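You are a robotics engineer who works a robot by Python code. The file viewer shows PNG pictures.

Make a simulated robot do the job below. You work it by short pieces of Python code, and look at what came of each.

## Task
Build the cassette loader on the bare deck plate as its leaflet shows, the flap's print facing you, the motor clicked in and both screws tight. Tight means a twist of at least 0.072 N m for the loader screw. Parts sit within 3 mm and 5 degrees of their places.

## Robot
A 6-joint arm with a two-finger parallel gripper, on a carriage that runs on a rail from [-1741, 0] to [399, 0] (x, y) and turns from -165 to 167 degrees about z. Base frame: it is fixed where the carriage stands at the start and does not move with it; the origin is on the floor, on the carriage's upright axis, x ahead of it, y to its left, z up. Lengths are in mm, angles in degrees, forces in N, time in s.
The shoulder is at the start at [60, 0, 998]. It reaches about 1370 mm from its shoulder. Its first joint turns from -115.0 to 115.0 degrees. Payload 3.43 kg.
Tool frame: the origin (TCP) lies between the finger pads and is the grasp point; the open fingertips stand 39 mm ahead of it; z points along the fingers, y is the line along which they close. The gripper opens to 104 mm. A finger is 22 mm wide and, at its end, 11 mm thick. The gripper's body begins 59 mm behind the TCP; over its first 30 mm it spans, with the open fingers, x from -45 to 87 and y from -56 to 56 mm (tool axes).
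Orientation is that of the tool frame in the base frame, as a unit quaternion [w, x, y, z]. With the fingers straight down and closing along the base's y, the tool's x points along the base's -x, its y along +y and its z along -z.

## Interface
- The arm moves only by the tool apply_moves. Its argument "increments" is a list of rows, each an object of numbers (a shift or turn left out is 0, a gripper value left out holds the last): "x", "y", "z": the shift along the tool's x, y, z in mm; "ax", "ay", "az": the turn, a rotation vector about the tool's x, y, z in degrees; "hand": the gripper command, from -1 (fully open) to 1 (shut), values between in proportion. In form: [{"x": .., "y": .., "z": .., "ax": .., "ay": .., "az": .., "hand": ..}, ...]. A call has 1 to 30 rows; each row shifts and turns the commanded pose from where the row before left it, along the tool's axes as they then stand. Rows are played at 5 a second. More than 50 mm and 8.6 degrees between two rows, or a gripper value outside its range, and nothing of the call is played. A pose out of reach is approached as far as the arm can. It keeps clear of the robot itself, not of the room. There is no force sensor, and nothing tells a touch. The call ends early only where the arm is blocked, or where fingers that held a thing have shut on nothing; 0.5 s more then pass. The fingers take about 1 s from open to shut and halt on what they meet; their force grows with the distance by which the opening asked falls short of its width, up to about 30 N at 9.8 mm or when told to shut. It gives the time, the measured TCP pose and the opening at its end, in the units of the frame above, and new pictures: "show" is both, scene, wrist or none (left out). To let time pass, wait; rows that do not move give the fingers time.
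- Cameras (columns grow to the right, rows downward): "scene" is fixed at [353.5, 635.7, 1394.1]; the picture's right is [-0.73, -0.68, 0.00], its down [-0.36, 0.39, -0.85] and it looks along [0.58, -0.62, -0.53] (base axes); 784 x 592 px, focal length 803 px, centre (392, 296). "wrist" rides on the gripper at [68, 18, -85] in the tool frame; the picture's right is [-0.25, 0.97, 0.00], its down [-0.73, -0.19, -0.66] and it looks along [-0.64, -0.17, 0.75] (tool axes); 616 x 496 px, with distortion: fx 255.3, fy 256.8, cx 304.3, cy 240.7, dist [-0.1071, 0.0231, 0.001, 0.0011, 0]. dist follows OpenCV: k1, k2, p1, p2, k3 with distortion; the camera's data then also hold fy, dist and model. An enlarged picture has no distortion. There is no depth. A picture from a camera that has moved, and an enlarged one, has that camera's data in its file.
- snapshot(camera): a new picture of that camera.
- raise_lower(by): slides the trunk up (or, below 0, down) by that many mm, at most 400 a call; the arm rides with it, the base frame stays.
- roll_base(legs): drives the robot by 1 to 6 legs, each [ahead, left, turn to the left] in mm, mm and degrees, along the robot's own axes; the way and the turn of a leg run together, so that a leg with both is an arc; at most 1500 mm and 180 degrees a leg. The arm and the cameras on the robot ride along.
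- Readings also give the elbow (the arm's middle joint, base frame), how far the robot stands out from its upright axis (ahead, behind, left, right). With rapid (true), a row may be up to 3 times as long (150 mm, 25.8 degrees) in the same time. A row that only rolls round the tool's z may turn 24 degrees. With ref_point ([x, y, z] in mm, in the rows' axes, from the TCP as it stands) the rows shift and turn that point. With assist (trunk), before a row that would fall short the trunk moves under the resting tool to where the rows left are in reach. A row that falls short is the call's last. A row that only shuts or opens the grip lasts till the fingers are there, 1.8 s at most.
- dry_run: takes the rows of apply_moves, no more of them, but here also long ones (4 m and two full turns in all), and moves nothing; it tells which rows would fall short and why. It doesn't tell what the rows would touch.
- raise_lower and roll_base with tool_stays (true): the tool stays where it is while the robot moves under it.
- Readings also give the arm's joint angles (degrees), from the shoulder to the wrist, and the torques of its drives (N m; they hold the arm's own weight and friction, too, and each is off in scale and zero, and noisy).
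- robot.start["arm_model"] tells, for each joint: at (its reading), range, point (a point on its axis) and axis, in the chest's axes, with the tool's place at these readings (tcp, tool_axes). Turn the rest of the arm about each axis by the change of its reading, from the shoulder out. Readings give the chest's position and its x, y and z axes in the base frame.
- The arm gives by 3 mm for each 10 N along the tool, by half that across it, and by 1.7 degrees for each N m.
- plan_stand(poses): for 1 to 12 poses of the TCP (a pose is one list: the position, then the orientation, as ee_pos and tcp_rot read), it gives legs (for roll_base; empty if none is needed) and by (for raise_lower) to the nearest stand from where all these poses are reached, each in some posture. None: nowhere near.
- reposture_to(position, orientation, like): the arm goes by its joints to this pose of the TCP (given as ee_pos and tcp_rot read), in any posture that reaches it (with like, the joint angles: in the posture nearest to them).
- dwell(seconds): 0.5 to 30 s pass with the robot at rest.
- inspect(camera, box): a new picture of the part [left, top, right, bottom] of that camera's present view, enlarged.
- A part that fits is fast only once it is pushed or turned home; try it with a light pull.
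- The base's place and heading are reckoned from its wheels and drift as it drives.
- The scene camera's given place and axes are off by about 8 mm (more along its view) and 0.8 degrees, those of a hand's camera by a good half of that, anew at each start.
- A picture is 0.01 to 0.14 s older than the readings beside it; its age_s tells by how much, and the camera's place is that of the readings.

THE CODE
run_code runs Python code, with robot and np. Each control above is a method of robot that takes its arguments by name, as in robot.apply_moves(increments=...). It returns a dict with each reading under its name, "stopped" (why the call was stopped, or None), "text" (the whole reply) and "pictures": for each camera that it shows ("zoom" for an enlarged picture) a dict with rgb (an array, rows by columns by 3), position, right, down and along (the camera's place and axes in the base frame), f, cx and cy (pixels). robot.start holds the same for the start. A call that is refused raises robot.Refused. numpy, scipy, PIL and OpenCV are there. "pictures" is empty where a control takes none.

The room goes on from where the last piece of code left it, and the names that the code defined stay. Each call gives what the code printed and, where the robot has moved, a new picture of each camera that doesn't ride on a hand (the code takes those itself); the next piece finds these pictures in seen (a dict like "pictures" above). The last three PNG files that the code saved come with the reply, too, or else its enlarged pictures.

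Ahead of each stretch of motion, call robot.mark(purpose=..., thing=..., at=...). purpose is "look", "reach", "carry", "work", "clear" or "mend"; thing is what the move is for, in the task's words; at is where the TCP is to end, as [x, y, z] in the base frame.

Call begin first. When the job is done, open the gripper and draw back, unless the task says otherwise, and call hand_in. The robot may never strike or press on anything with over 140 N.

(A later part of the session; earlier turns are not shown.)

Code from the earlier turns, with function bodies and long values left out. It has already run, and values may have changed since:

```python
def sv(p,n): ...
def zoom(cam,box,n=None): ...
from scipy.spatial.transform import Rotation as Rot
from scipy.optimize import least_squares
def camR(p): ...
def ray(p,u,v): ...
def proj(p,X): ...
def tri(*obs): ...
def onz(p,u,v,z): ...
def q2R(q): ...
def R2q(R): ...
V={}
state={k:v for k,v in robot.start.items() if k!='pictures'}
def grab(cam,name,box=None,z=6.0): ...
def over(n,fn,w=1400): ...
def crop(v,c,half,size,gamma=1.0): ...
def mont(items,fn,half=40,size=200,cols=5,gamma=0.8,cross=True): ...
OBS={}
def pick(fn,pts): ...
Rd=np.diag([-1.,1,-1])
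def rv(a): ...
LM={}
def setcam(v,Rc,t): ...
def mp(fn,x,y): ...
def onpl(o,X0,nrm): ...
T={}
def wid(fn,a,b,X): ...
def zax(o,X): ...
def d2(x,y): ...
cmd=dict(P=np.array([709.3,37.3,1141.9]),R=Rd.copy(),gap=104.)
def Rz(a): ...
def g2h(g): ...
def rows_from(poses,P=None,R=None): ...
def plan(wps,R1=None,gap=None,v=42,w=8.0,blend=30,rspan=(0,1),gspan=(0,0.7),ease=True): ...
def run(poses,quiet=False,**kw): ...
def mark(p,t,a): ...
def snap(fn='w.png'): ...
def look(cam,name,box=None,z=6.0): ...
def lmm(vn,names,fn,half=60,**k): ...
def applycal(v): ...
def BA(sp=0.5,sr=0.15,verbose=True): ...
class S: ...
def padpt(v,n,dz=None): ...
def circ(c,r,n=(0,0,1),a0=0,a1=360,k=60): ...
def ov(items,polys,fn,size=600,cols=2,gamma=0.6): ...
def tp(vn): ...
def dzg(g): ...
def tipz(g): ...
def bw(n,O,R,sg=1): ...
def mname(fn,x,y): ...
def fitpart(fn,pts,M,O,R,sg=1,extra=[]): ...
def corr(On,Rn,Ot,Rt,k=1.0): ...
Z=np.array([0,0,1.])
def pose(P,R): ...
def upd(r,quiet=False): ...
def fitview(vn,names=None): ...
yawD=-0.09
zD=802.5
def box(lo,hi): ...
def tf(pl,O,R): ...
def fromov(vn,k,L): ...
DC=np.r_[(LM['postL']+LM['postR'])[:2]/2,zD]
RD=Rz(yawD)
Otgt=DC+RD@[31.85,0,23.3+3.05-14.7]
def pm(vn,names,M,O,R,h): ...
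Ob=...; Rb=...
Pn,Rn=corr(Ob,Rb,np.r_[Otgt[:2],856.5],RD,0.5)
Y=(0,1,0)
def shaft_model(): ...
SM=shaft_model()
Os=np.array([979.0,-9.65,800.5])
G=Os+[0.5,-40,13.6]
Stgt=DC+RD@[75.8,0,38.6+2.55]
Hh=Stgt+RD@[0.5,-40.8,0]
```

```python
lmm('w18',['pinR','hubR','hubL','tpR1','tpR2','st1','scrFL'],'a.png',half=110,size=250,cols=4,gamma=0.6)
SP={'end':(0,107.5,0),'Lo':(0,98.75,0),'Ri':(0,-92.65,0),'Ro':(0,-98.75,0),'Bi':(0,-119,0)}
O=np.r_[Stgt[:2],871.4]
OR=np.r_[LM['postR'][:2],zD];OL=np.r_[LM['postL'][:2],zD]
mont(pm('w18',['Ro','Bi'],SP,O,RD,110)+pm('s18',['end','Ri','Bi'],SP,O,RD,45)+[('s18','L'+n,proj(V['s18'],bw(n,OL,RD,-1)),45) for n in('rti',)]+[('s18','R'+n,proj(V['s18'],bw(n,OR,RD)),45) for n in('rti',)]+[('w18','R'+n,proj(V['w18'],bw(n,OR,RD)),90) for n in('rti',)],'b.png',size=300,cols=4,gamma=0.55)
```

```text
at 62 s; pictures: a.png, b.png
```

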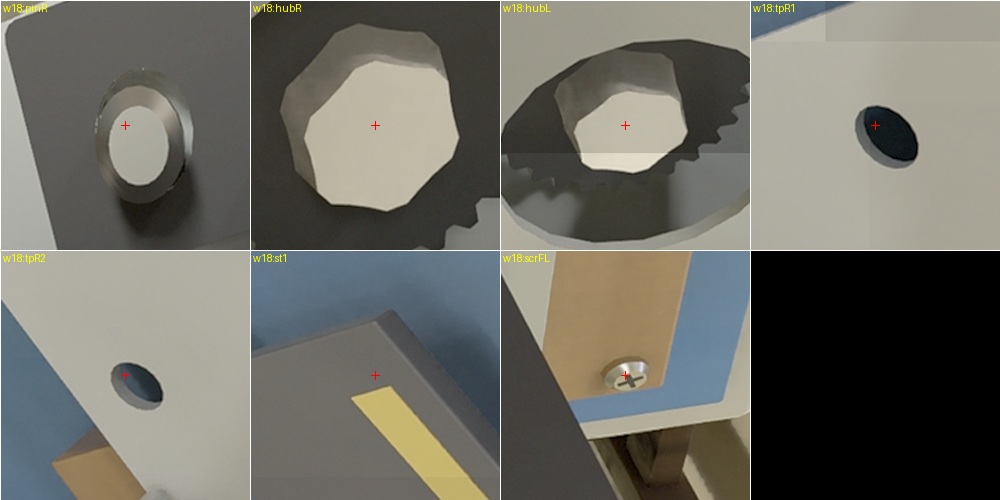

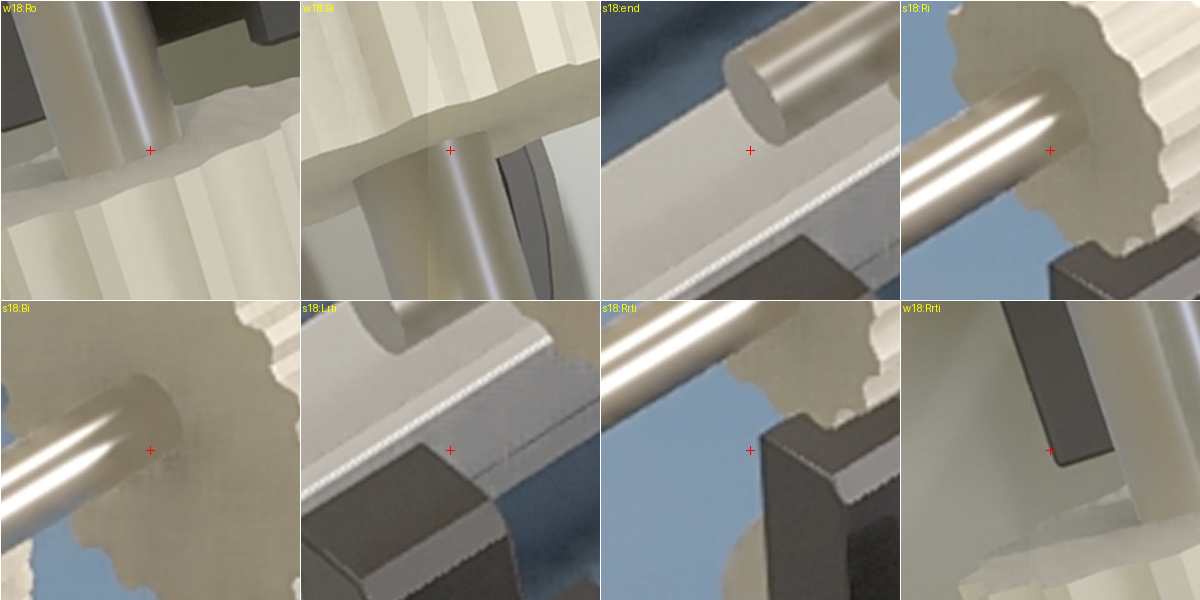

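```python
pick('a.png',[(138,145),(382,136),(631,132),(887,137),(137,386),(391,386),(351,398,'st2'),(629,382)])
fitview('w18')
Ob,Rb=fitpart('b.png',[(123,153),(419,156),(755,100),(1060,110),(152,413)],SP,O,RD)
print('L',onz(*mp('b.png',421,443),zD+51.3),bw('rti',OL,RD,-1))
print('R',onz(*mp('b.png',760,437),zD+51.3),onz(*mp('b.png',1057,468),zD+51.3),tri(mp('b.png',760,437),mp('b.png',1057,468)),bw('rti',OR,RD))
for n in SP: print(n,Ob+Rb@SP[n])
```

```text
w18 d [ 0.69 -1.   -0.1  -0.2   0.08 -0.03] vs cmd [0.97 0.99 0.8 ] [0.13 0.08 0.06] res [0.3 0.1 0.4 0.6 0.2 2.8 1.4 0.7]
origin [880.76 263.07 872.72] d [ 1.28 -1.24  1.32] rot [ 0.21 -0.    0.17] res [2.3 2.9 0.1 4.5 2.4]
L [890.54 364.55 853.8 ] [889.13 363.86 853.8 ]
R [889.25 163.53 853.8 ] [889.43 164.29 853.8 ] (array([889.1 , 164.05, 854.25]), [0.3, 0.3]) [888.84 164.73 853.8 ]
end [880.6  370.57 873.12]
Lo [880.62 361.82 873.08]
Ri [880.9  170.42 872.38]
Ro [880.91 164.32 872.36]
Bi [880.94 144.07 872.28]
at 62 s; pictures: none, as the robot has not moved
```

```python
Pn,Rn=corr(Ob,Rb,[879.8,264.35,868],Rz(-0.18),0.8);print(Pn)
e=S().go(Pn,Pn-(868-843.8)*Z,R1=Rn,rspan=(0,0.2),v=4,blend=1).run()
look('wrist','w19',[130,0,520,330]);over('w19','a.png',1000)
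look('scene','s19',[160,330,400,500]);over('s19','b.png',1300)
```

```text
[878.81 224.83 880.4 ]
t 64.2 pos [878.1, 225.3, 857.3] err [-0.71  0.47  1.1 ] [0.49 0.16 0.3 ] gap 4.6 stop None 
   q [-6.5, 48.4, 0.0, 96.8, 0.5, 34.9, -75.7] tq [-0.09, -74.65, -0.65, -7.32, -0.24, 0.32, 0.03]
w19 (2238, 2704, 3) scale 2.704
s19 (1020, 1440, 3) scale 1.1076923076923078
at 64 s; pictures: scene, a.png, b.png
```

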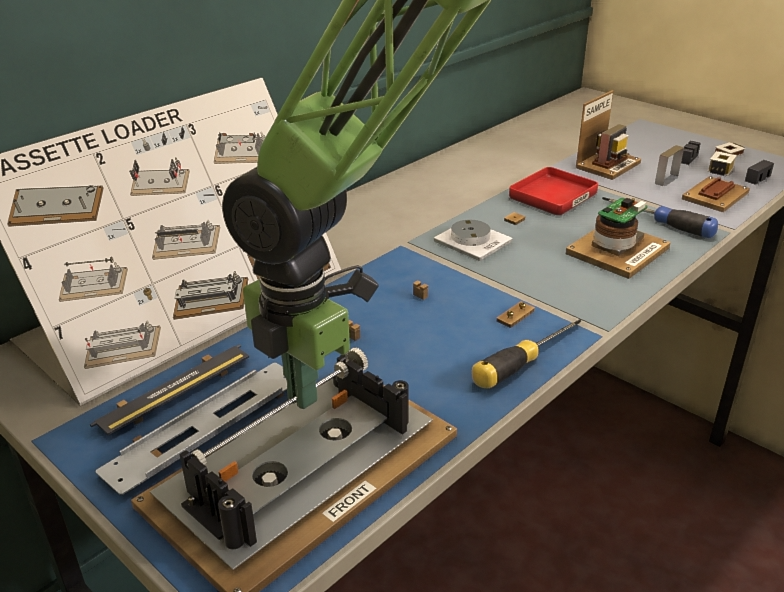

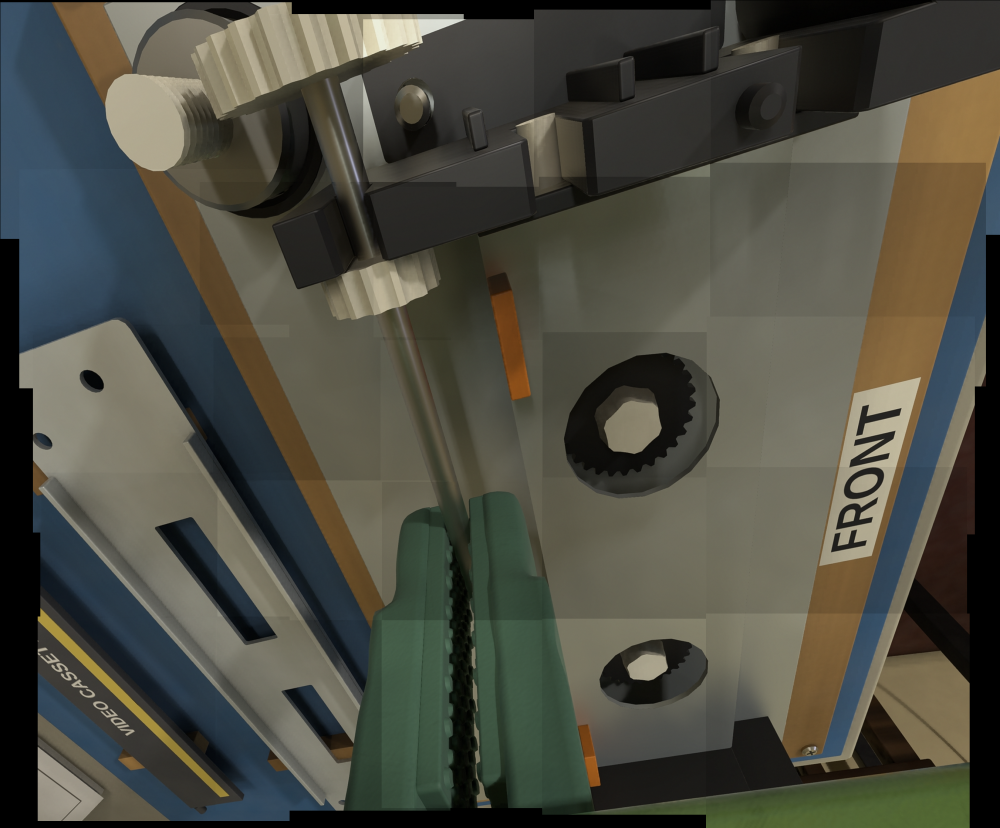

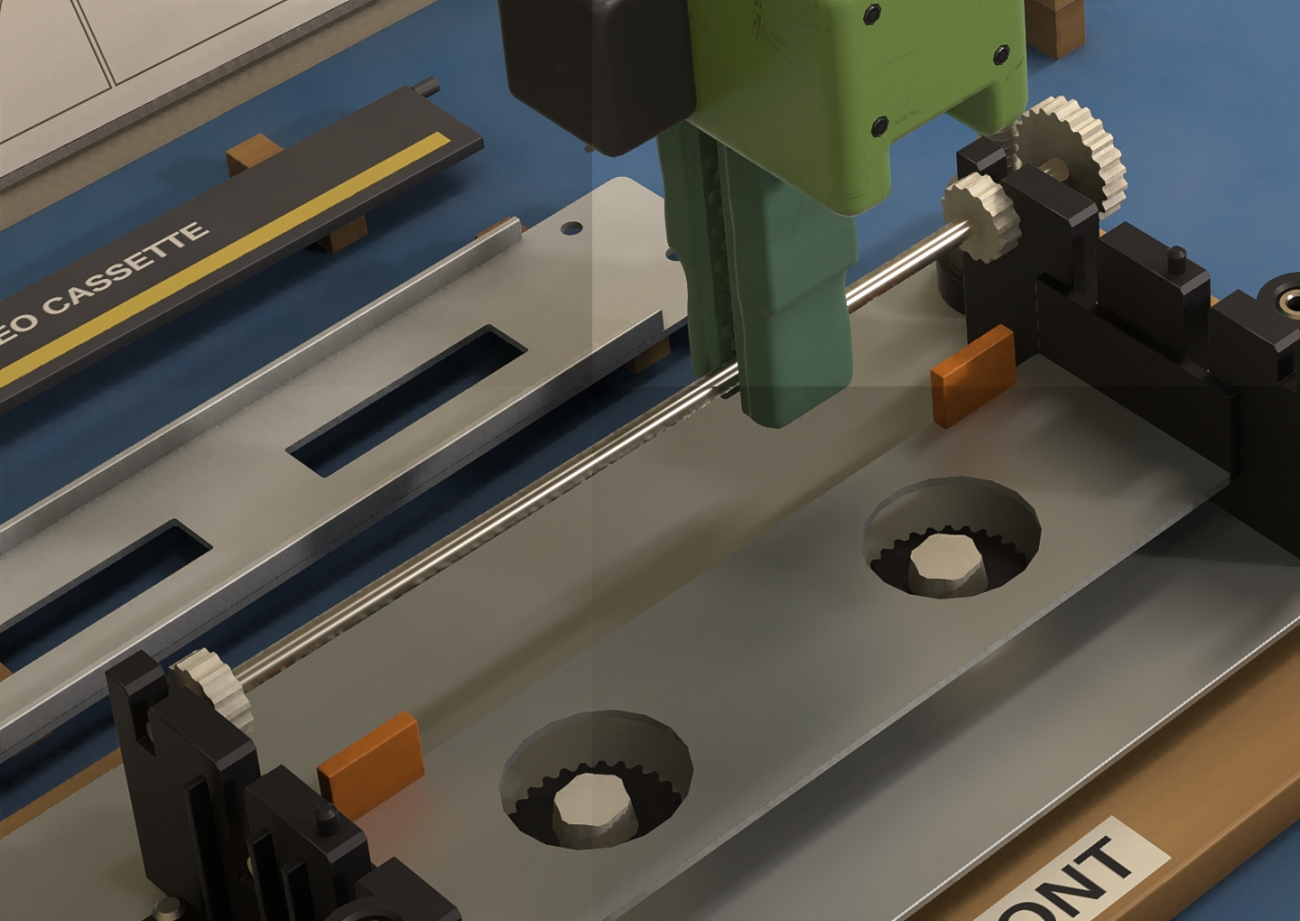

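```python
AM=robot.start['arm_model'];JI=[0,1,3,4,5,6];Q0=np.array(AM['at']);QR=np.array(AM['range'])
def FK(q,chest=None,pts=False):
    cp,cR=(np.array(state['chest position']),np.array(state['chest axes']).T) if chest is None else chest
    R=np.eye(3);t=np.zeros(3);PP=[]
    for j in JI:
        a=np.array(AM['axis'][j]);a=a/np.linalg.norm(a);p=np.array(AM['point'][j]);PP.append(cp+cR@(R@p+t))
        Rj=rv(a*(q[j]-Q0[j]));t=t+R@(p-Rj@p);R=R@Rj
    o=cp+cR@(R@np.array(AM['tcp'])+t),cR@R@np.array(AM['tool_axes']).T
    return (*o,np.array(PP)) if pts else o
def IK(P,R,q0=None,chest=None):
    q0=np.array(state['joint angles'] if q0 is None else q0,float)
    def res(x):
        q=q0.copy();q[JI]=x;p,r=FK(q,chest);return np.r_[p-P,200*Rot.from_matrix(r@R.T).as_rotvec(),1e-3*(x-q0[JI])]
    s=least_squares(res,q0[JI]);q=q0.copy();q[JI]=s.x;return q,float(np.abs(s.fun[:6]).max())
print(FK(state['joint angles'])[0],state['ee_pos'])
for th in(60,70,80):
  for yaw in(90,-90):
    R=rv([0,-th,0])@Rz(yaw)@Rd
    print(th,yaw,R[:,2],IK(np.array([774,224,838.]),R,[-15,35,0,135,0,-60,-yaw]))
FM=box((-27.7,-98.2,-2.02),(2.02,98.2,2.02))+[circ([0,s*106.3,0],2.02,Y) for s in(-1,1)]
Of=np.array([1062.6,279.8,793.6]);yawF=-0.45
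ov([('s0',Of+[-12,95,0],28),('s0',Of+[-12,-95,0],28),('w18',Of+[-12,-95,0],35),('w15',Of+[-12,-95,0],35),('w3',Of+[-12,95,0],35),('w11',Of+[-12,95,0],28)],[tf(FM,Of,Rz(yawF))],'a.png',size=450,cols=3)
```

```text
[877.29 225.47 855.4 ] [878.1, 225.3, 857.3]
60 90 [ 0.87  0.   -0.5 ] (array([-13.87,  49.83,   0.  , 134.11,  21.35, -63.66, -88.35]), 7.645158943775795e-06)
60 -90 [ 0.87  0.   -0.5 ] (array([-13.87,  49.83,   0.  , 134.11,  21.35, -63.66,  91.65]), 7.645158812639535e-06)
70 90 [ 0.94  0.   -0.34] (array([-14.48,  53.27,   0.  , 135.41,  21.8 , -78.03, -86.59]), 9.807915005021898e-06)
70 -90 [ 0.94  0.   -0.34] (array([-14.48,  53.27,   0.  , 135.41,  21.8 , -78.03,  93.41]), 9.807915259482064e-06)
80 90 [ 0.98  0.   -0.17] (array([-14.87,  57.03,   0.  , 135.66,  22.77, -91.7 , -85.05]), 1.53745882577993e-05)
80 -90 [ 0.98  0.   -0.17] (array([-14.87,  57.03,   0.  , 135.66,  22.77, -91.7 ,  94.95]), 1.5374588636096486e-05)
at 64 s; pictures: a.png
```

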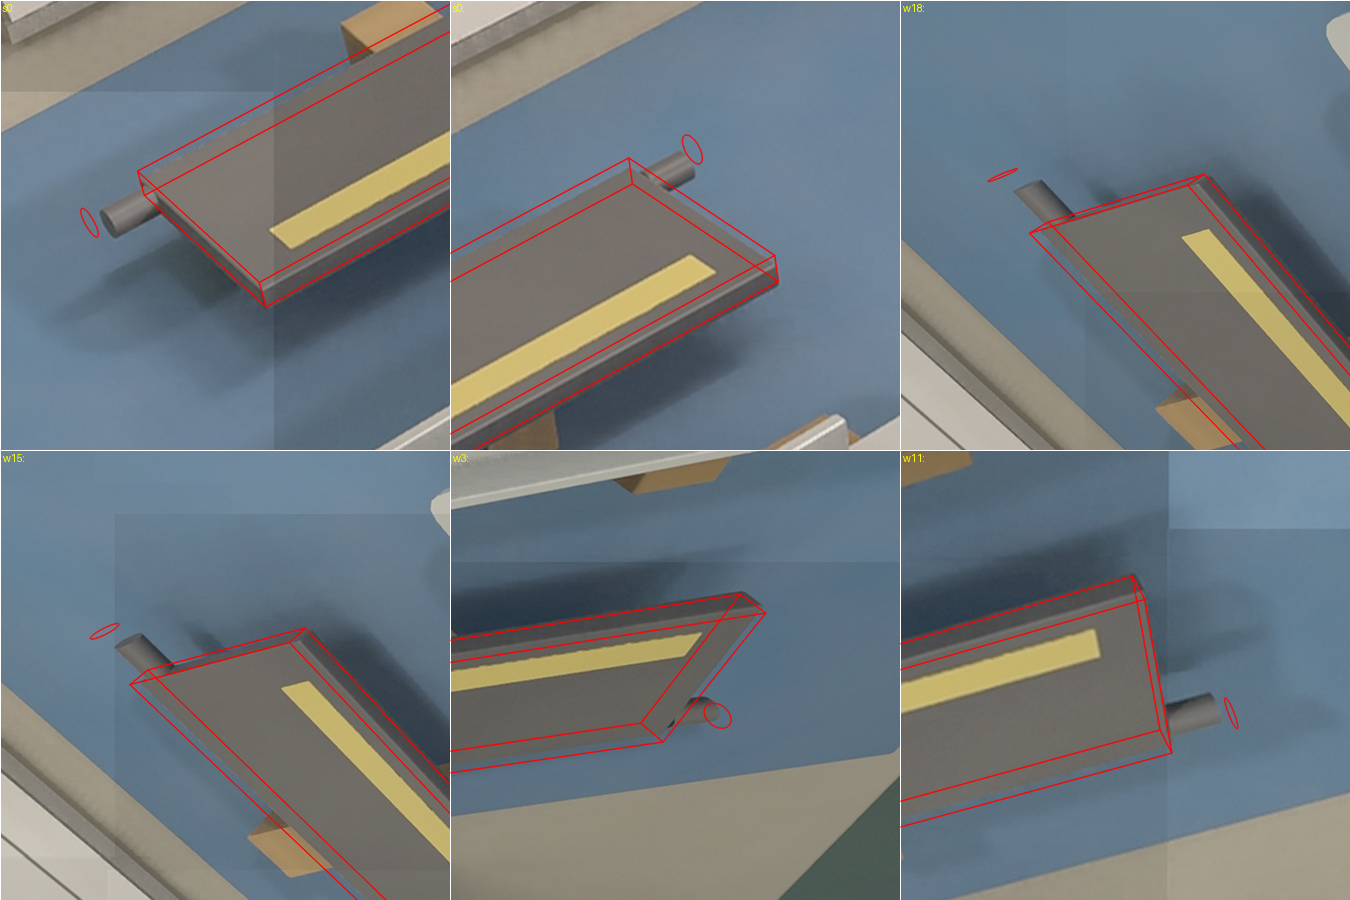

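```python
for n,L in {'pinL':[(109,225),(1215,707)],'pinR':[(687,165),(1028,186),(129,640)],'Rf':[(777,266),(1188,187),(290,643)],'Rr':[(634,166),(1040,230),(140,682)],'Lf':[(262,290),(766,612),(1146,597)],'Lr':[(146,182),(664,737),(1170,745)],'Rfb':[(778,284),(1203,176),(303,629)],'Lfb':[(266,308),(745,592),(1135,575)]}.items():
    T['f'+n],e=tri(*[mp('a.png',*p) for p in L]);print(n,T['f'+n],e)
```

```text
pinL [1061.72  384.47  793.27] [0.13, 0.13]
pinR [1059.71  175.91  793.45] [0.03, 0.06, 0.05]
Rf [1034.17  182.13  795.02] [0.94, 0.53, 0.42]
Rr [1062.44  181.82  795.13] [0.02, 0.07, 0.08]
Lf [1035.38  378.39  795.31] [0.64, 0.37, 0.29]
Lr [1064.07  377.93  795.2 ] [0.61, 0.43, 0.22]
Rfb [1034.31  181.97  791.55] [0.43, 0.22, 0.23]
Lfb [1035.15  378.45  791.88] [0.08, 0.07, 0.15]
at 64 s; pictures: none, as the robot has not moved
```

```python
Of=np.array([1060.75,280.15,793.35]);yawF=-0.45
G=Of+Rz(yawF)@[-11.9,-35,20.4]
mark('clear','gear shaft',cmd['P']+40*Z)
S().grip(18).run(quiet=True)
mark('reach','flap',G)
S().go([*cmd['P'][:2],903],[G[0],G[1],875],G,R1=Rz(90+yawF)@Rd,blend=22,v=35,gap=41,gspan=(0.25,0.6)).wait().grip(0).run()
look('wrist','w20',[130,0,520,330]);over('w20','a.png',1000)
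def jpath(qs,v=40,w=7.8,blend=0.45):
    qs=[np.array(q,float) for q in qs];path=[]
    cur=qs[0]
    for i in range(1,len(qs)-1):
        a,b,c=qs[i-1:i+2];la,lc=np.linalg.norm(a-b),np.linalg.norm(c-b);l=blend*min(la,lc)
        p0=b+(a-b)*l/la;p2=b+(c-b)*min(2*l,blend*lc)/lc
        path+=list(np.linspace(cur,p0,60))+[(1-t)**2*p0+2*t*(1-t)*b+t*t*p2 for t in np.linspace(0,1,30)];cur=p2
    path=np.array(path+list(np.linspace(cur,qs[-1],60)));F=[FK(q) for q in path]
    c=np.r_[0,np.cumsum([max(np.linalg.norm(b[0]-a[0])/v,np.degrees(Rot.from_matrix(b[1]@a[1].T).magnitude())/w)+1e-9 for a,b in zip(F,F[1:])])];n=int(np.ceil(c[-1]))
    while True:
        wt=np.minimum(1,np.minimum(np.arange(n)+1,n-np.arange(n))/2.6)
        if wt.sum()>=c[-1]: break
        n+=1
    cs=np.cumsum(wt)/wt.sum()*c[-1];Q=np.array([np.interp(cs,c,path[:,k]) for k in range(7)]).T
    return [(*FK(q),None) for q in Q],Q
th=75
RF=RD@rv([0,-th,0]);Ftgt=DC+RD@[-9.0,0,44.5]
RtF=RF@Rz(90)@Rd;PtF=Ftgt+RF@[-11.9,-35.6,20.4];print(Ftgt,PtF)
qa=IK(cmd['P'],cmd['R'])[0];qb=IK(cmd['P']+[-10,0,95],cmd['R'])[0]
qc=IK(PtF+75*Z,RtF,[-15,50,0,135,20,-80,-86])[0];qd=IK(PtF+37*Z,RtF,qc)[0]
ps,Q=jpath([qa,qb,qc,qd])
for p,q in zip(ps,Q): print(p[0],p[0]+p[1]@[0,25,25],q)
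S().add(ps).dry()
```

```text
t 67.9 pos [1047.9, 245.5, 812.2] err [-0.68  0.26 -1.55] [ 0.24 -0.08  0.13] gap 29.8 stop None 
   q [-5.1, 61.9, 0.0, 67.4, 0.3, 50.5, -76.5] tq [-0.23, -94.4, -0.4, -11.35, -0.24, 0.08, -0.18]
w20 (2238, 2704, 3) scale 2.704
[794.68 264.44 847.  ] [771.84 228.88 840.79]
[1047.63  245.38  828.1 ] [1022.63  245.58  803.1 ] [ -5.19  61.1    0.    67.05   0.    51.84 -76.09]
[1045.14  245.51  856.76] [1020.14  245.7   831.76] [ -5.23  59.42   0.    67.21   0.    53.36 -76.05]
[1039.68  247.65  893.58] [1014.97  247.96  868.29] [ -5.38  56.99   0.    68.09   0.22  54.19 -76.12]
[1030.06  267.58  878.52] [1008.27  269.09  850.72] [ -6.31  55.42   0.    74.52   2.36  42.48 -77.24]
[1017.98  284.39  855.83] [999.61 287.27 825.77] [ -7.28  54.53   0.    81.22   4.61  29.46 -78.44]
[1001.97  296.04  839.14] [987.39 300.19 807.2 ] [ -8.25  53.62   0.    87.99   6.88  16.3  -79.65]
[982.14 301.78 828.8 ] [971.69 306.94 795.43] [ -9.23  52.71   0.    94.77   9.16   3.12 -80.87]
[958.68 301.51 825.  ] [952.57 307.23 790.65] [-10.2   51.81   0.   101.51  11.42  -9.96 -82.08]
[931.83 295.72 827.69] [930.19 301.46 792.84] [-11.15  50.92   0.   108.13  13.64 -22.83 -83.26]
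[901.93 285.36 836.62] [904.76 290.59 801.77] [-12.09  50.05   0.   114.6   15.82 -35.41 -84.42]
[870.35 272.15 850.91] [877.4  276.41 816.52] [-12.96  49.23   0.   120.71  17.87 -47.29 -85.52]
[840.03 258.61 868.12] [850.73 261.67 834.56] [-13.73  48.52   0.   126.06  19.67 -57.68 -86.48]
[810.73 245.5  887.29] [824.62 247.26 854.83] [-14.43  47.87   0.   130.87  21.28 -67.02 -87.34]
[782.11 233.14 907.97] [798.84 233.59 876.82] [-15.06  47.28   0.   135.29  22.76 -75.61 -88.13]
[772.13 228.97 892.17] [789.8  228.93 861.55] [-15.28  49.53   0.   136.58  23.13 -80.62 -87.52]
[771.84 228.88 877.79] [789.52 228.85 847.17] [-15.28  51.02   0.   136.43  23.04 -81.85 -86.99]
16 rows; every row is in reach
at 68 s; pictures: scene, a.png
```

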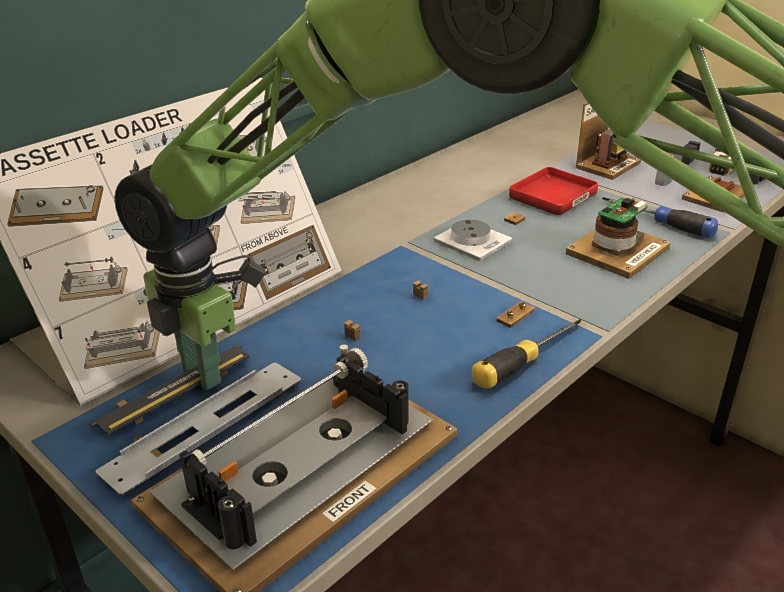

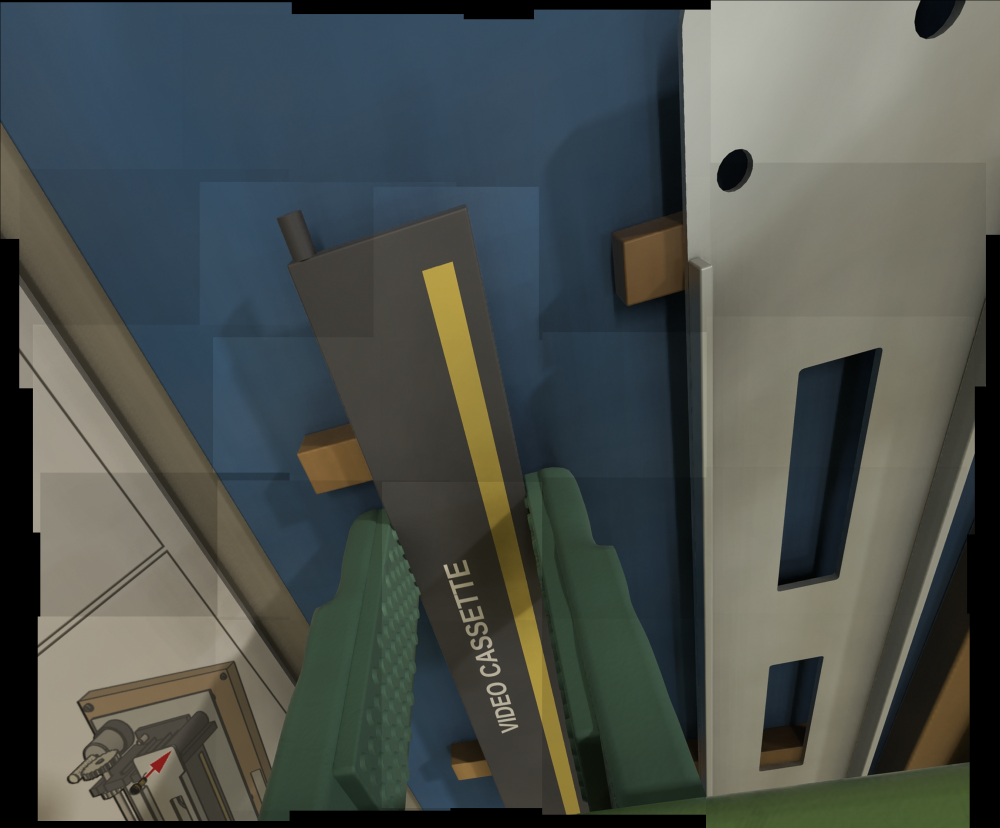

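```python
def resample(F,v,w,ease=True):
    c=np.r_[0,np.cumsum([max(np.linalg.norm(b[0]-a[0])/v,np.degrees(Rot.from_matrix(b[1]@a[1].T).magnitude())/w)+1e-9 for a,b in zip(F,F[1:])])];n=int(np.ceil(c[-1]))
    while True:
        wt=np.minimum(1,np.minimum(np.arange(n)+1,n-np.arange(n))/2.6) if ease else np.ones(n)
        if wt.sum()>=c[-1]: break
        n+=1
    out=[]
    for x in np.interp(np.cumsum(wt)/wt.sum()*c[-1],c,np.arange(len(F))):
        i=min(int(x),len(F)-2);f=x-i;a,b=F[i],F[i+1]
        out.append((a[0]*(1-f)+b[0]*f,Rot.from_rotvec(f*Rot.from_matrix(b[1]@a[1].T).as_rotvec()).as_matrix()@a[1],None))
    return out
def hpath(wps,R1,qhint,span,v=38,w=7.0,blend=30):
    Ps=[cmd['P']]+[p[0] for p in plan(wps,v=4,blend=blend,ease=False)];n=len(Ps)-1
    i0,i1=int(span[0]*n),int(span[1]*n)
    qa=IK(Ps[i0],cmd['R'])[0];qb=IK(Ps[i1],R1,qhint)[0];F=[];q=qa.copy()
    for i,P in enumerate(Ps):
        if i<=i0: R=cmd['R']
        elif i>=i1: R=R1
        else:
            f=(i-i0)/(i1-i0);q[4:]=qa[4:]*(1-f)+qb[4:]*f
            def res(x):
                q[[0,1,3]]=x;return FK(q)[0]-P
            q[[0,1,3]]=least_squares(res,q[[0,1,3]]).x;R=FK(q)[1]
        F.append((P,R))
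    return resample(F,v,w)
def showq(ps,extra=None):
    q=np.array(state['joint angles'])
    for p in ps:
        q,e=IK(p[0],p[1],q);print(p[0],'z',p[1][:,2],'x',p[1][:,0],q,round(e,2),'' if extra is None else extra(p))
ps=hpath([cmd['P']+[-5,0,112],PtF+88*Z,PtF+37*Z],RtF,qc,(0.14,0.88))
showq(ps,lambda p:min((p[0]+p[1]@a)[2] for a in([0,27,25],[70,15,20],[-140,15,20],[0,62,-55])).round())
S().add(ps).dry()
```

```text
[1047.94  245.24  828.07] z [-0.  0. -1.] x [-0.01 -1.    0.  ] [ -5.18  61.12   0.    67.     0.    51.87 -76.1 ] 0.0 803.0
[1046.66  245.24  856.72] z [-0.  0. -1.] x [-0.01 -1.    0.  ] [ -5.2   59.54   0.    66.9    0.    53.54 -76.09] 0.0 832.0
[1045.48  245.24  882.98] z [ 0.07  0.03 -1.  ] x [-0.01 -1.   -0.03] [ -5.05  56.8    0.    70.17   1.01  48.59 -76.66] 0.0 856.0
[1043.94  245.21  903.44] z [ 0.18  0.07 -0.98] x [-0.01 -1.   -0.08] [ -4.88  53.86   0.    75.1    2.55  39.83 -77.54] 0.0 874.0
[1031.15  244.49  922.07] z [ 0.29  0.11 -0.95] x [-0.01 -0.99 -0.12] [ -4.9   50.52   0.    81.65   4.32  29.83 -78.55] 0.0 890.0
[1002.53  242.77  926.21] z [ 0.4   0.13 -0.91] x [-0.01 -0.99 -0.15] [ -5.23  47.37   0.    90.49   6.52  17.33 -79.81] 0.0 892.0
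[972.8  240.98 926.54] z [ 0.51  0.14 -0.85] x [-0.01 -0.99 -0.17] [ -5.83  45.02   0.    98.7    8.75   4.63 -81.08] 0.0 890.0
[943.45 239.21 926.87] z [ 0.61  0.13 -0.78] x [-0.01 -0.98 -0.18] [ -6.69  43.34   0.   106.08  10.98  -7.91 -82.38] 0.0 890.0
[914.42 237.47 927.19] z [ 0.7   0.12 -0.71] x [-0.01 -0.98 -0.17] [ -7.8   42.31   0.   112.72  13.16 -20.3  -83.62] 0.0 891.0
[885.76 235.74 927.51] z [ 0.78  0.09 -0.62] x [-0.01 -0.99 -0.16] [ -9.12  41.94   0.   118.68  15.31 -32.54 -84.86] 0.0 891.0
[857.57 234.04 927.83] z [ 0.84  0.07 -0.53] x [-0.   -0.99 -0.13] [-10.6   42.2    0.   123.98  17.44 -44.58 -86.07] 0.0 892.0
[829.99 232.38 928.14] z [ 0.9   0.04 -0.44] x [-0.   -1.   -0.09] [-12.17  43.05   0.   128.66  19.51 -56.36 -87.26] 0.0 893.0
[803.12 230.76 928.44] z [ 0.94  0.01 -0.34] x [-0.   -1.   -0.04] [-13.73  44.45   0.   132.78  21.53 -67.84 -88.42] 0.0 889.0
[776.23 229.14 919.83] z [ 0.97 -0.   -0.26] x [-0. -1. -0.] [-15.13  46.67   0.   136.33  23.2  -77.77 -88.77] 0.0 874.0
[771.84 228.88 892.12] z [ 0.97 -0.   -0.26] x [-0. -1. -0.] [-15.28  49.53   0.   136.62  23.11 -80.66 -87.5 ] 0.0 846.0
[771.84 228.88 877.79] z [ 0.97 -0.   -0.26] x [-0. -1. -0.] [-15.28  51.02   0.   136.43  23.04 -81.85 -86.99] 0.0 832.0
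16 rows; every row is in reach
at 68 s; pictures: scene
```

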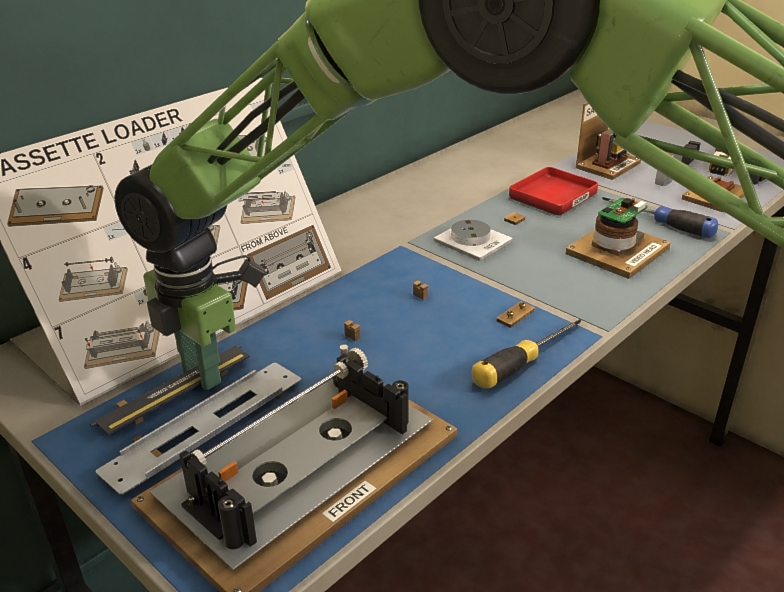

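```python
mark('carry','flap',PtF)
S().add(ps).run()
look('wrist','w21',[0,0,616,330]);over('w21','a.png')
look('scene','s21',[200,330,440,560]);over('s21','b.png',1200)
```

```text
t 72.2 pos [770.9, 228.8, 878.0] err [-0.94 -0.08  0.21] [0.23 0.06 0.06] gap 29.8 stop None 
   q [-15.3, 51.0, 0.0, 136.6, 23.0, -81.9, -86.7] tq [-0.14, -72.04, 0.06, -1.81, 0.12, -1.91, -0.22]
w21 (2299, 4225, 3) scale 3.017857142857143
s21 (1380, 1439, 3) scale 1.1991666666666665
at 72 s; pictures: scene, a.png, b.png
```

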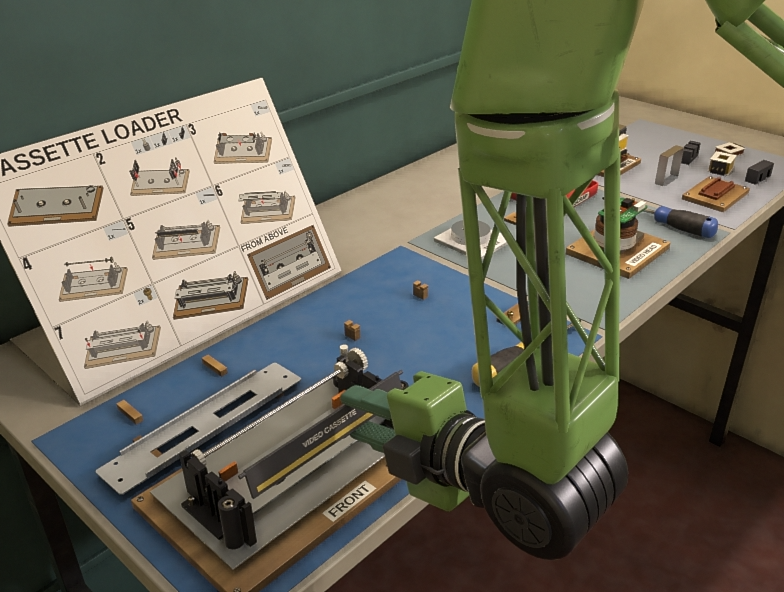

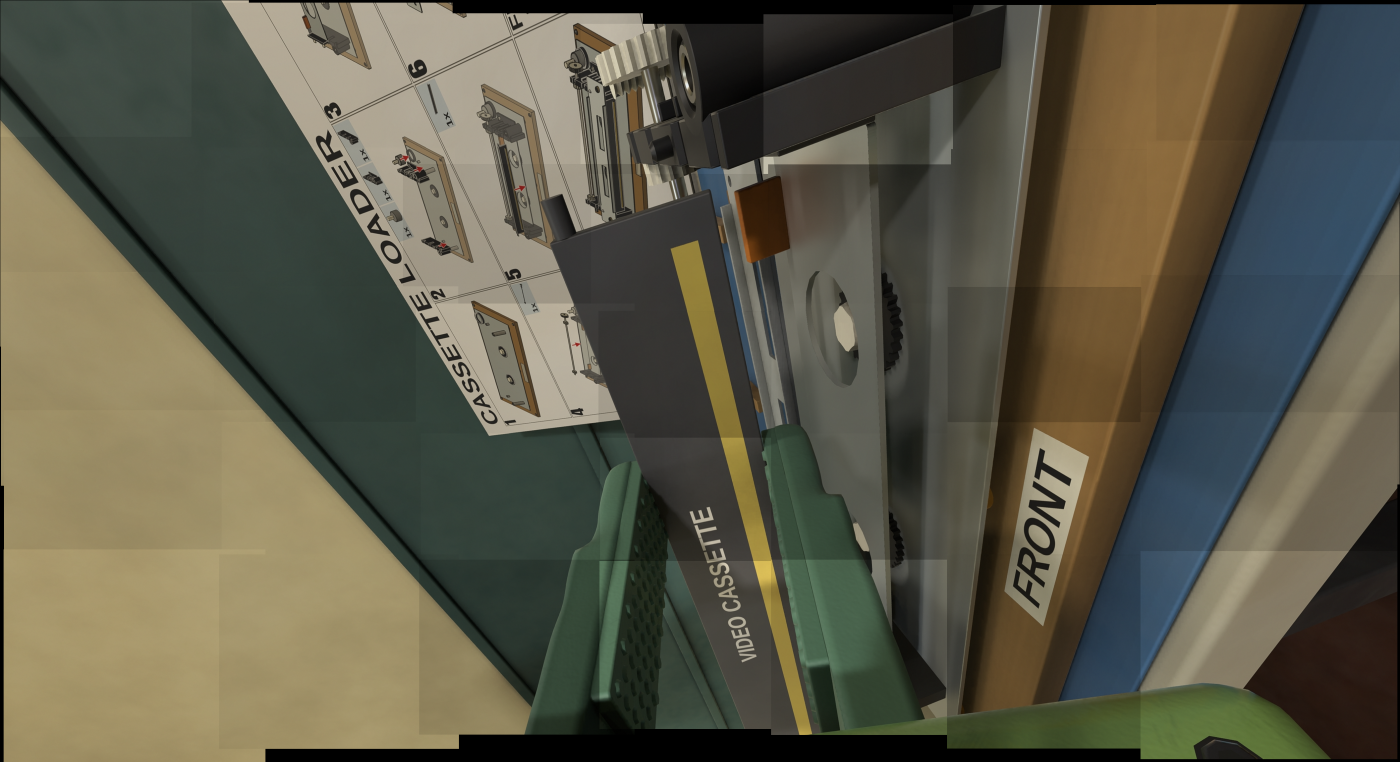

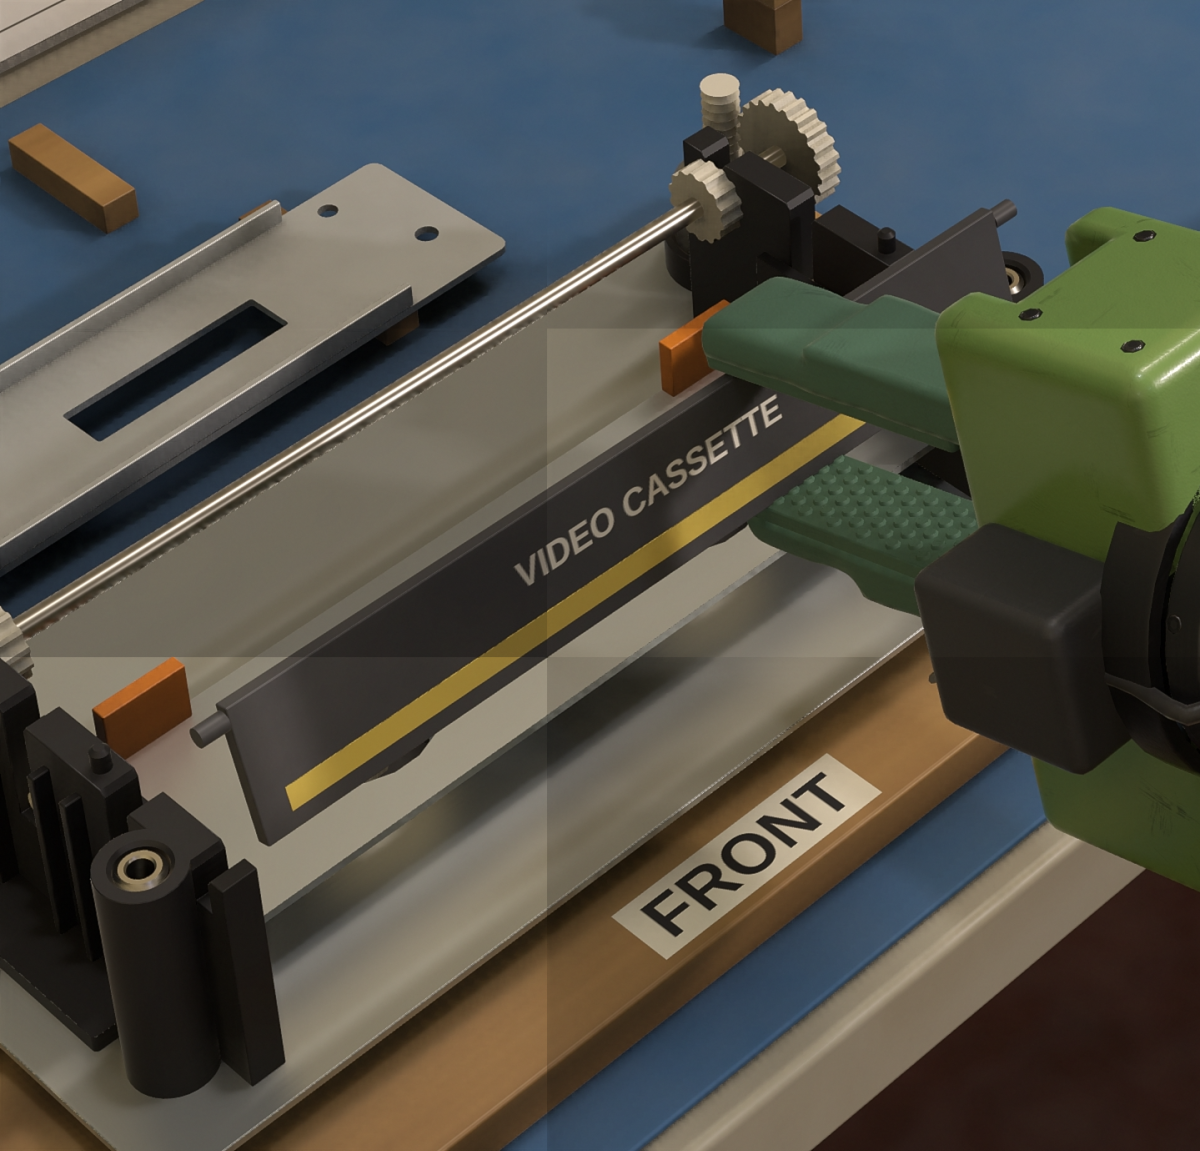

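```python
k=1.19917
for n,q in {'lb1':(611,916),'lb2':(667,959),'lb3':(882,792),'lb4':(827,753)}.items(): T[n]=onz(V['s21'],*(np.array(q)*k),795.2)
mont([(vn,n,proj(V[vn],T[n])) for vn in('s21','w11','w18','w21') for n in('lb1','lb2','lb3','lb4')],'a.png',half=60,size=200,cols=4)
s1_=Rz(yawF).T@(LM['st1']-Of);s2_=Rz(yawF).T@(LM['st2']-Of);print(s1_,s2_)
FP={'pR':(0,-104.3,0),'pL':(0,104.3,0),'s1R':(s1_[0],-92.3,1.9),'s2R':(s2_[0],-92.3,1.9),'s1L':(s1_[0],92.3,1.9),'s2L':(s2_[0],92.3,1.9)}
O=Ftgt+37*Z
mont(pm('w21',['pR','s1R','s2R'],FP,O,RF,90)+pm('s21',['pR','pL','s1L','s2L'],FP,O,RF,45)+[('s21','L'+n,proj(V['s21'],bw(n,OL,RD,-1)),45) for n in('fti',)]+[('w21','R'+n,proj(V['w21'],bw(n,OR,RD)),90) for n in('fti','fbi')]+[('s16','R'+n,proj(V['s16'],bw(n,OR,RD)),45) for n in('fti','fbi')],'b.png',size=300,cols=4,gamma=0.55)
```

```text
[-22.74 -91.9    1.81] [-18.5  -91.93   2.3 ]
at 72 s; pictures: a.png, b.png
```

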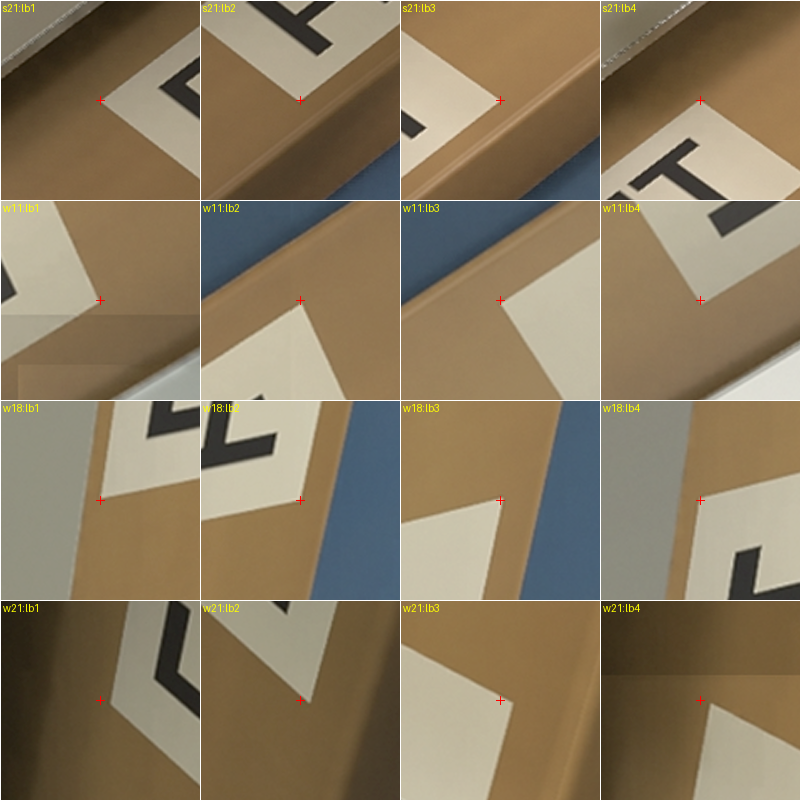

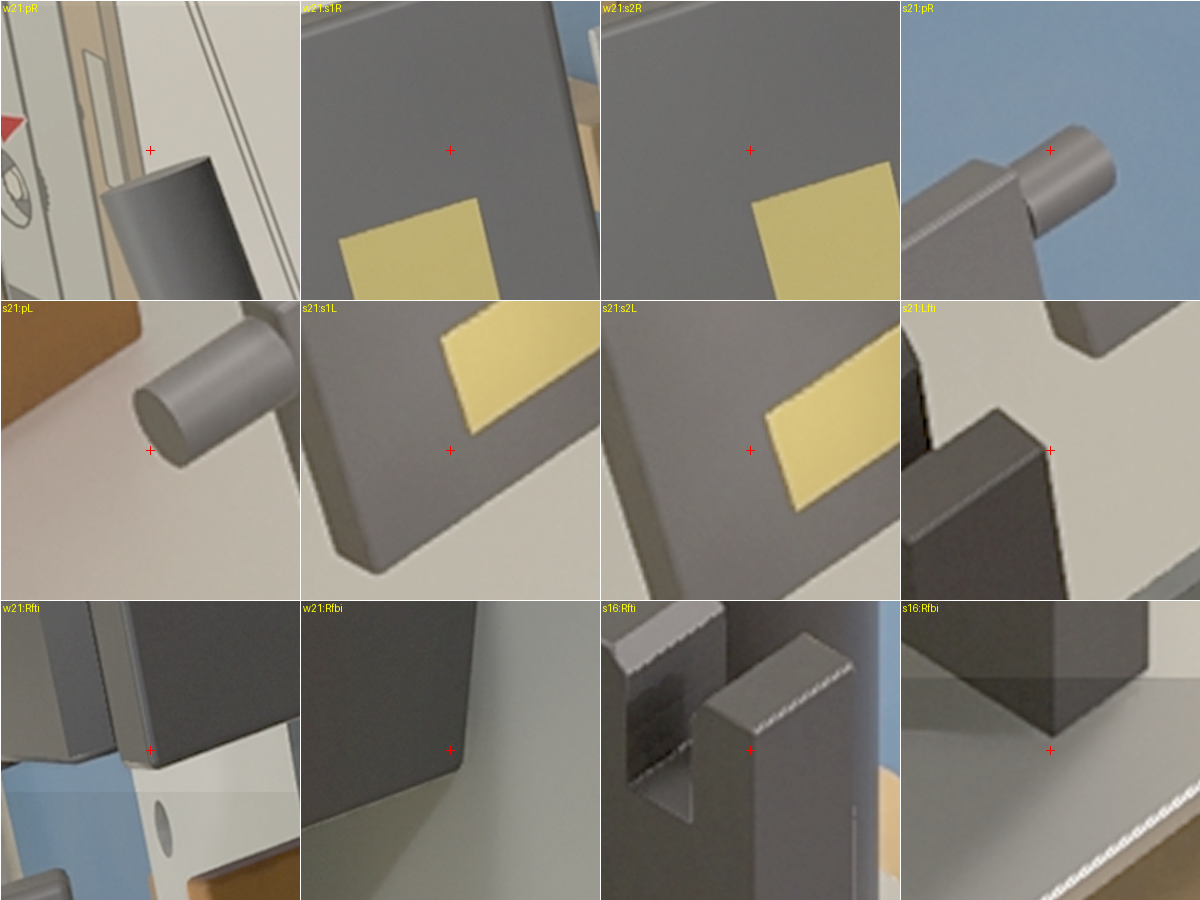

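```python
pick('a.png',[(100,100),(300,100),(500,100),(700,100),(100,302),(301,303),(501,303),(700,302),(101,498),(301,501),(502,498),(700,497),(110,705),(310,703),(514,703),(711,703)])
for n in('lb1','lb2','lb3','lb4'): LM[n],e=tri(*[(V[vn],*OBS[(vn,n)]) for vn in('s21','w11','w18')]);print(LM[n],e)
fitview('w21')
print('Rfti',tri(mp('b.png',157,769),mp('b.png',753,734)),onz(*mp('b.png',753,734),854.1),'Rfbi',tri(mp('b.png',461,770),mp('b.png',1054,738)),'Lfti',onz(*mp('b.png',1044,445),854.1),bw('fti',OL,RD,-1),bw('fti',OR,RD))
Ob,Rb=fitpart('b.png',[(155,177),(477,197),(751,203),(1091,159),(162,427),(472,436),(765,414)],FP,O,RF)
for n in FP: print(n,Ob+Rb@FP[n])
```

```text
[774.76 294.49 795.14] [0.04, 0.14, 0.12]
[758.74 294.52 795.28] [0.13, 0.18, 0.11]
[758.64 234.76 795.19] [0.09, 0.19, 0.15]
[774.5  234.68 795.1 ] [0.06, 0.11, 0.09]
w21 d [ 0.52 -0.46  0.52  0.01  0.24 -0.11] vs cmd [-0.42 -0.54  0.73] [ 0.23  0.3  -0.05] res [0.9 1.  0.7 0.7]
Rfti (array([787.56, 164.78, 854.46]), [0.29, 0.29]) [788.11 164.1  854.1 ] Rfbi (array([787.19, 164.9 , 803.21]), [0.31, 0.31]) Lfti [788.08 364.18 854.1 ] [787.93 364.02 853.8 ] [787.64 164.89 853.8 ]
origin [792.44 264.57 885.77] d [-2.24  0.13  1.77] rot [ 0.62  2.66 -0.42] res [0.9 5.7 8.6 1.9 2.  0.8 5.4]
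pR [791.5  160.28 884.66]
pL [793.39 368.86 886.88]
s1R [782.9  172.58 863.69]
s2R [784.18 172.53 867.74]
s1L [784.57 357.17 865.66]
s2L [785.86 357.11 869.7 ]
at 72 s; pictures: none, as the robot has not moved
```

```python
OBf=[(mp('b.png',*p),mname('b.png',*p)) for p in [(155,177),(477,197),(751,203),(1091,159),(162,427),(472,436),(765,414)]]
R0f=Rz(yawF)
mont(pm('s0',['pR','s1R','s2R','pL','s1L','s2L'],FP,Of,R0f,30)+pm('w18',['pR','s1R','s2R'],FP,Of,R0f,50)+pm('w11',['pL','s1L','s2L'],FP,Of,R0f,30)+pm('w1',['pR','s1R','s2R'],FP,Of,R0f,40)+pm('w8',['pL','s1L','s2L'],FP,Of,R0f,40),'a.png',size=220,cols=6,gamma=0.55)
v=V['s21']
mont([('s21',n,proj(v,padpt(v,n))) for n in['pad--t','pad+-t']]+[('w21','hubR',proj(V['w21'],LM['hubR']),120),('w21','postR',proj(V['w21'],LM['postR']),120)],'c.png',half=60,size=330,cols=4,gamma=0.55)
```

```text
at 72 s; pictures: a.png, c.png
```

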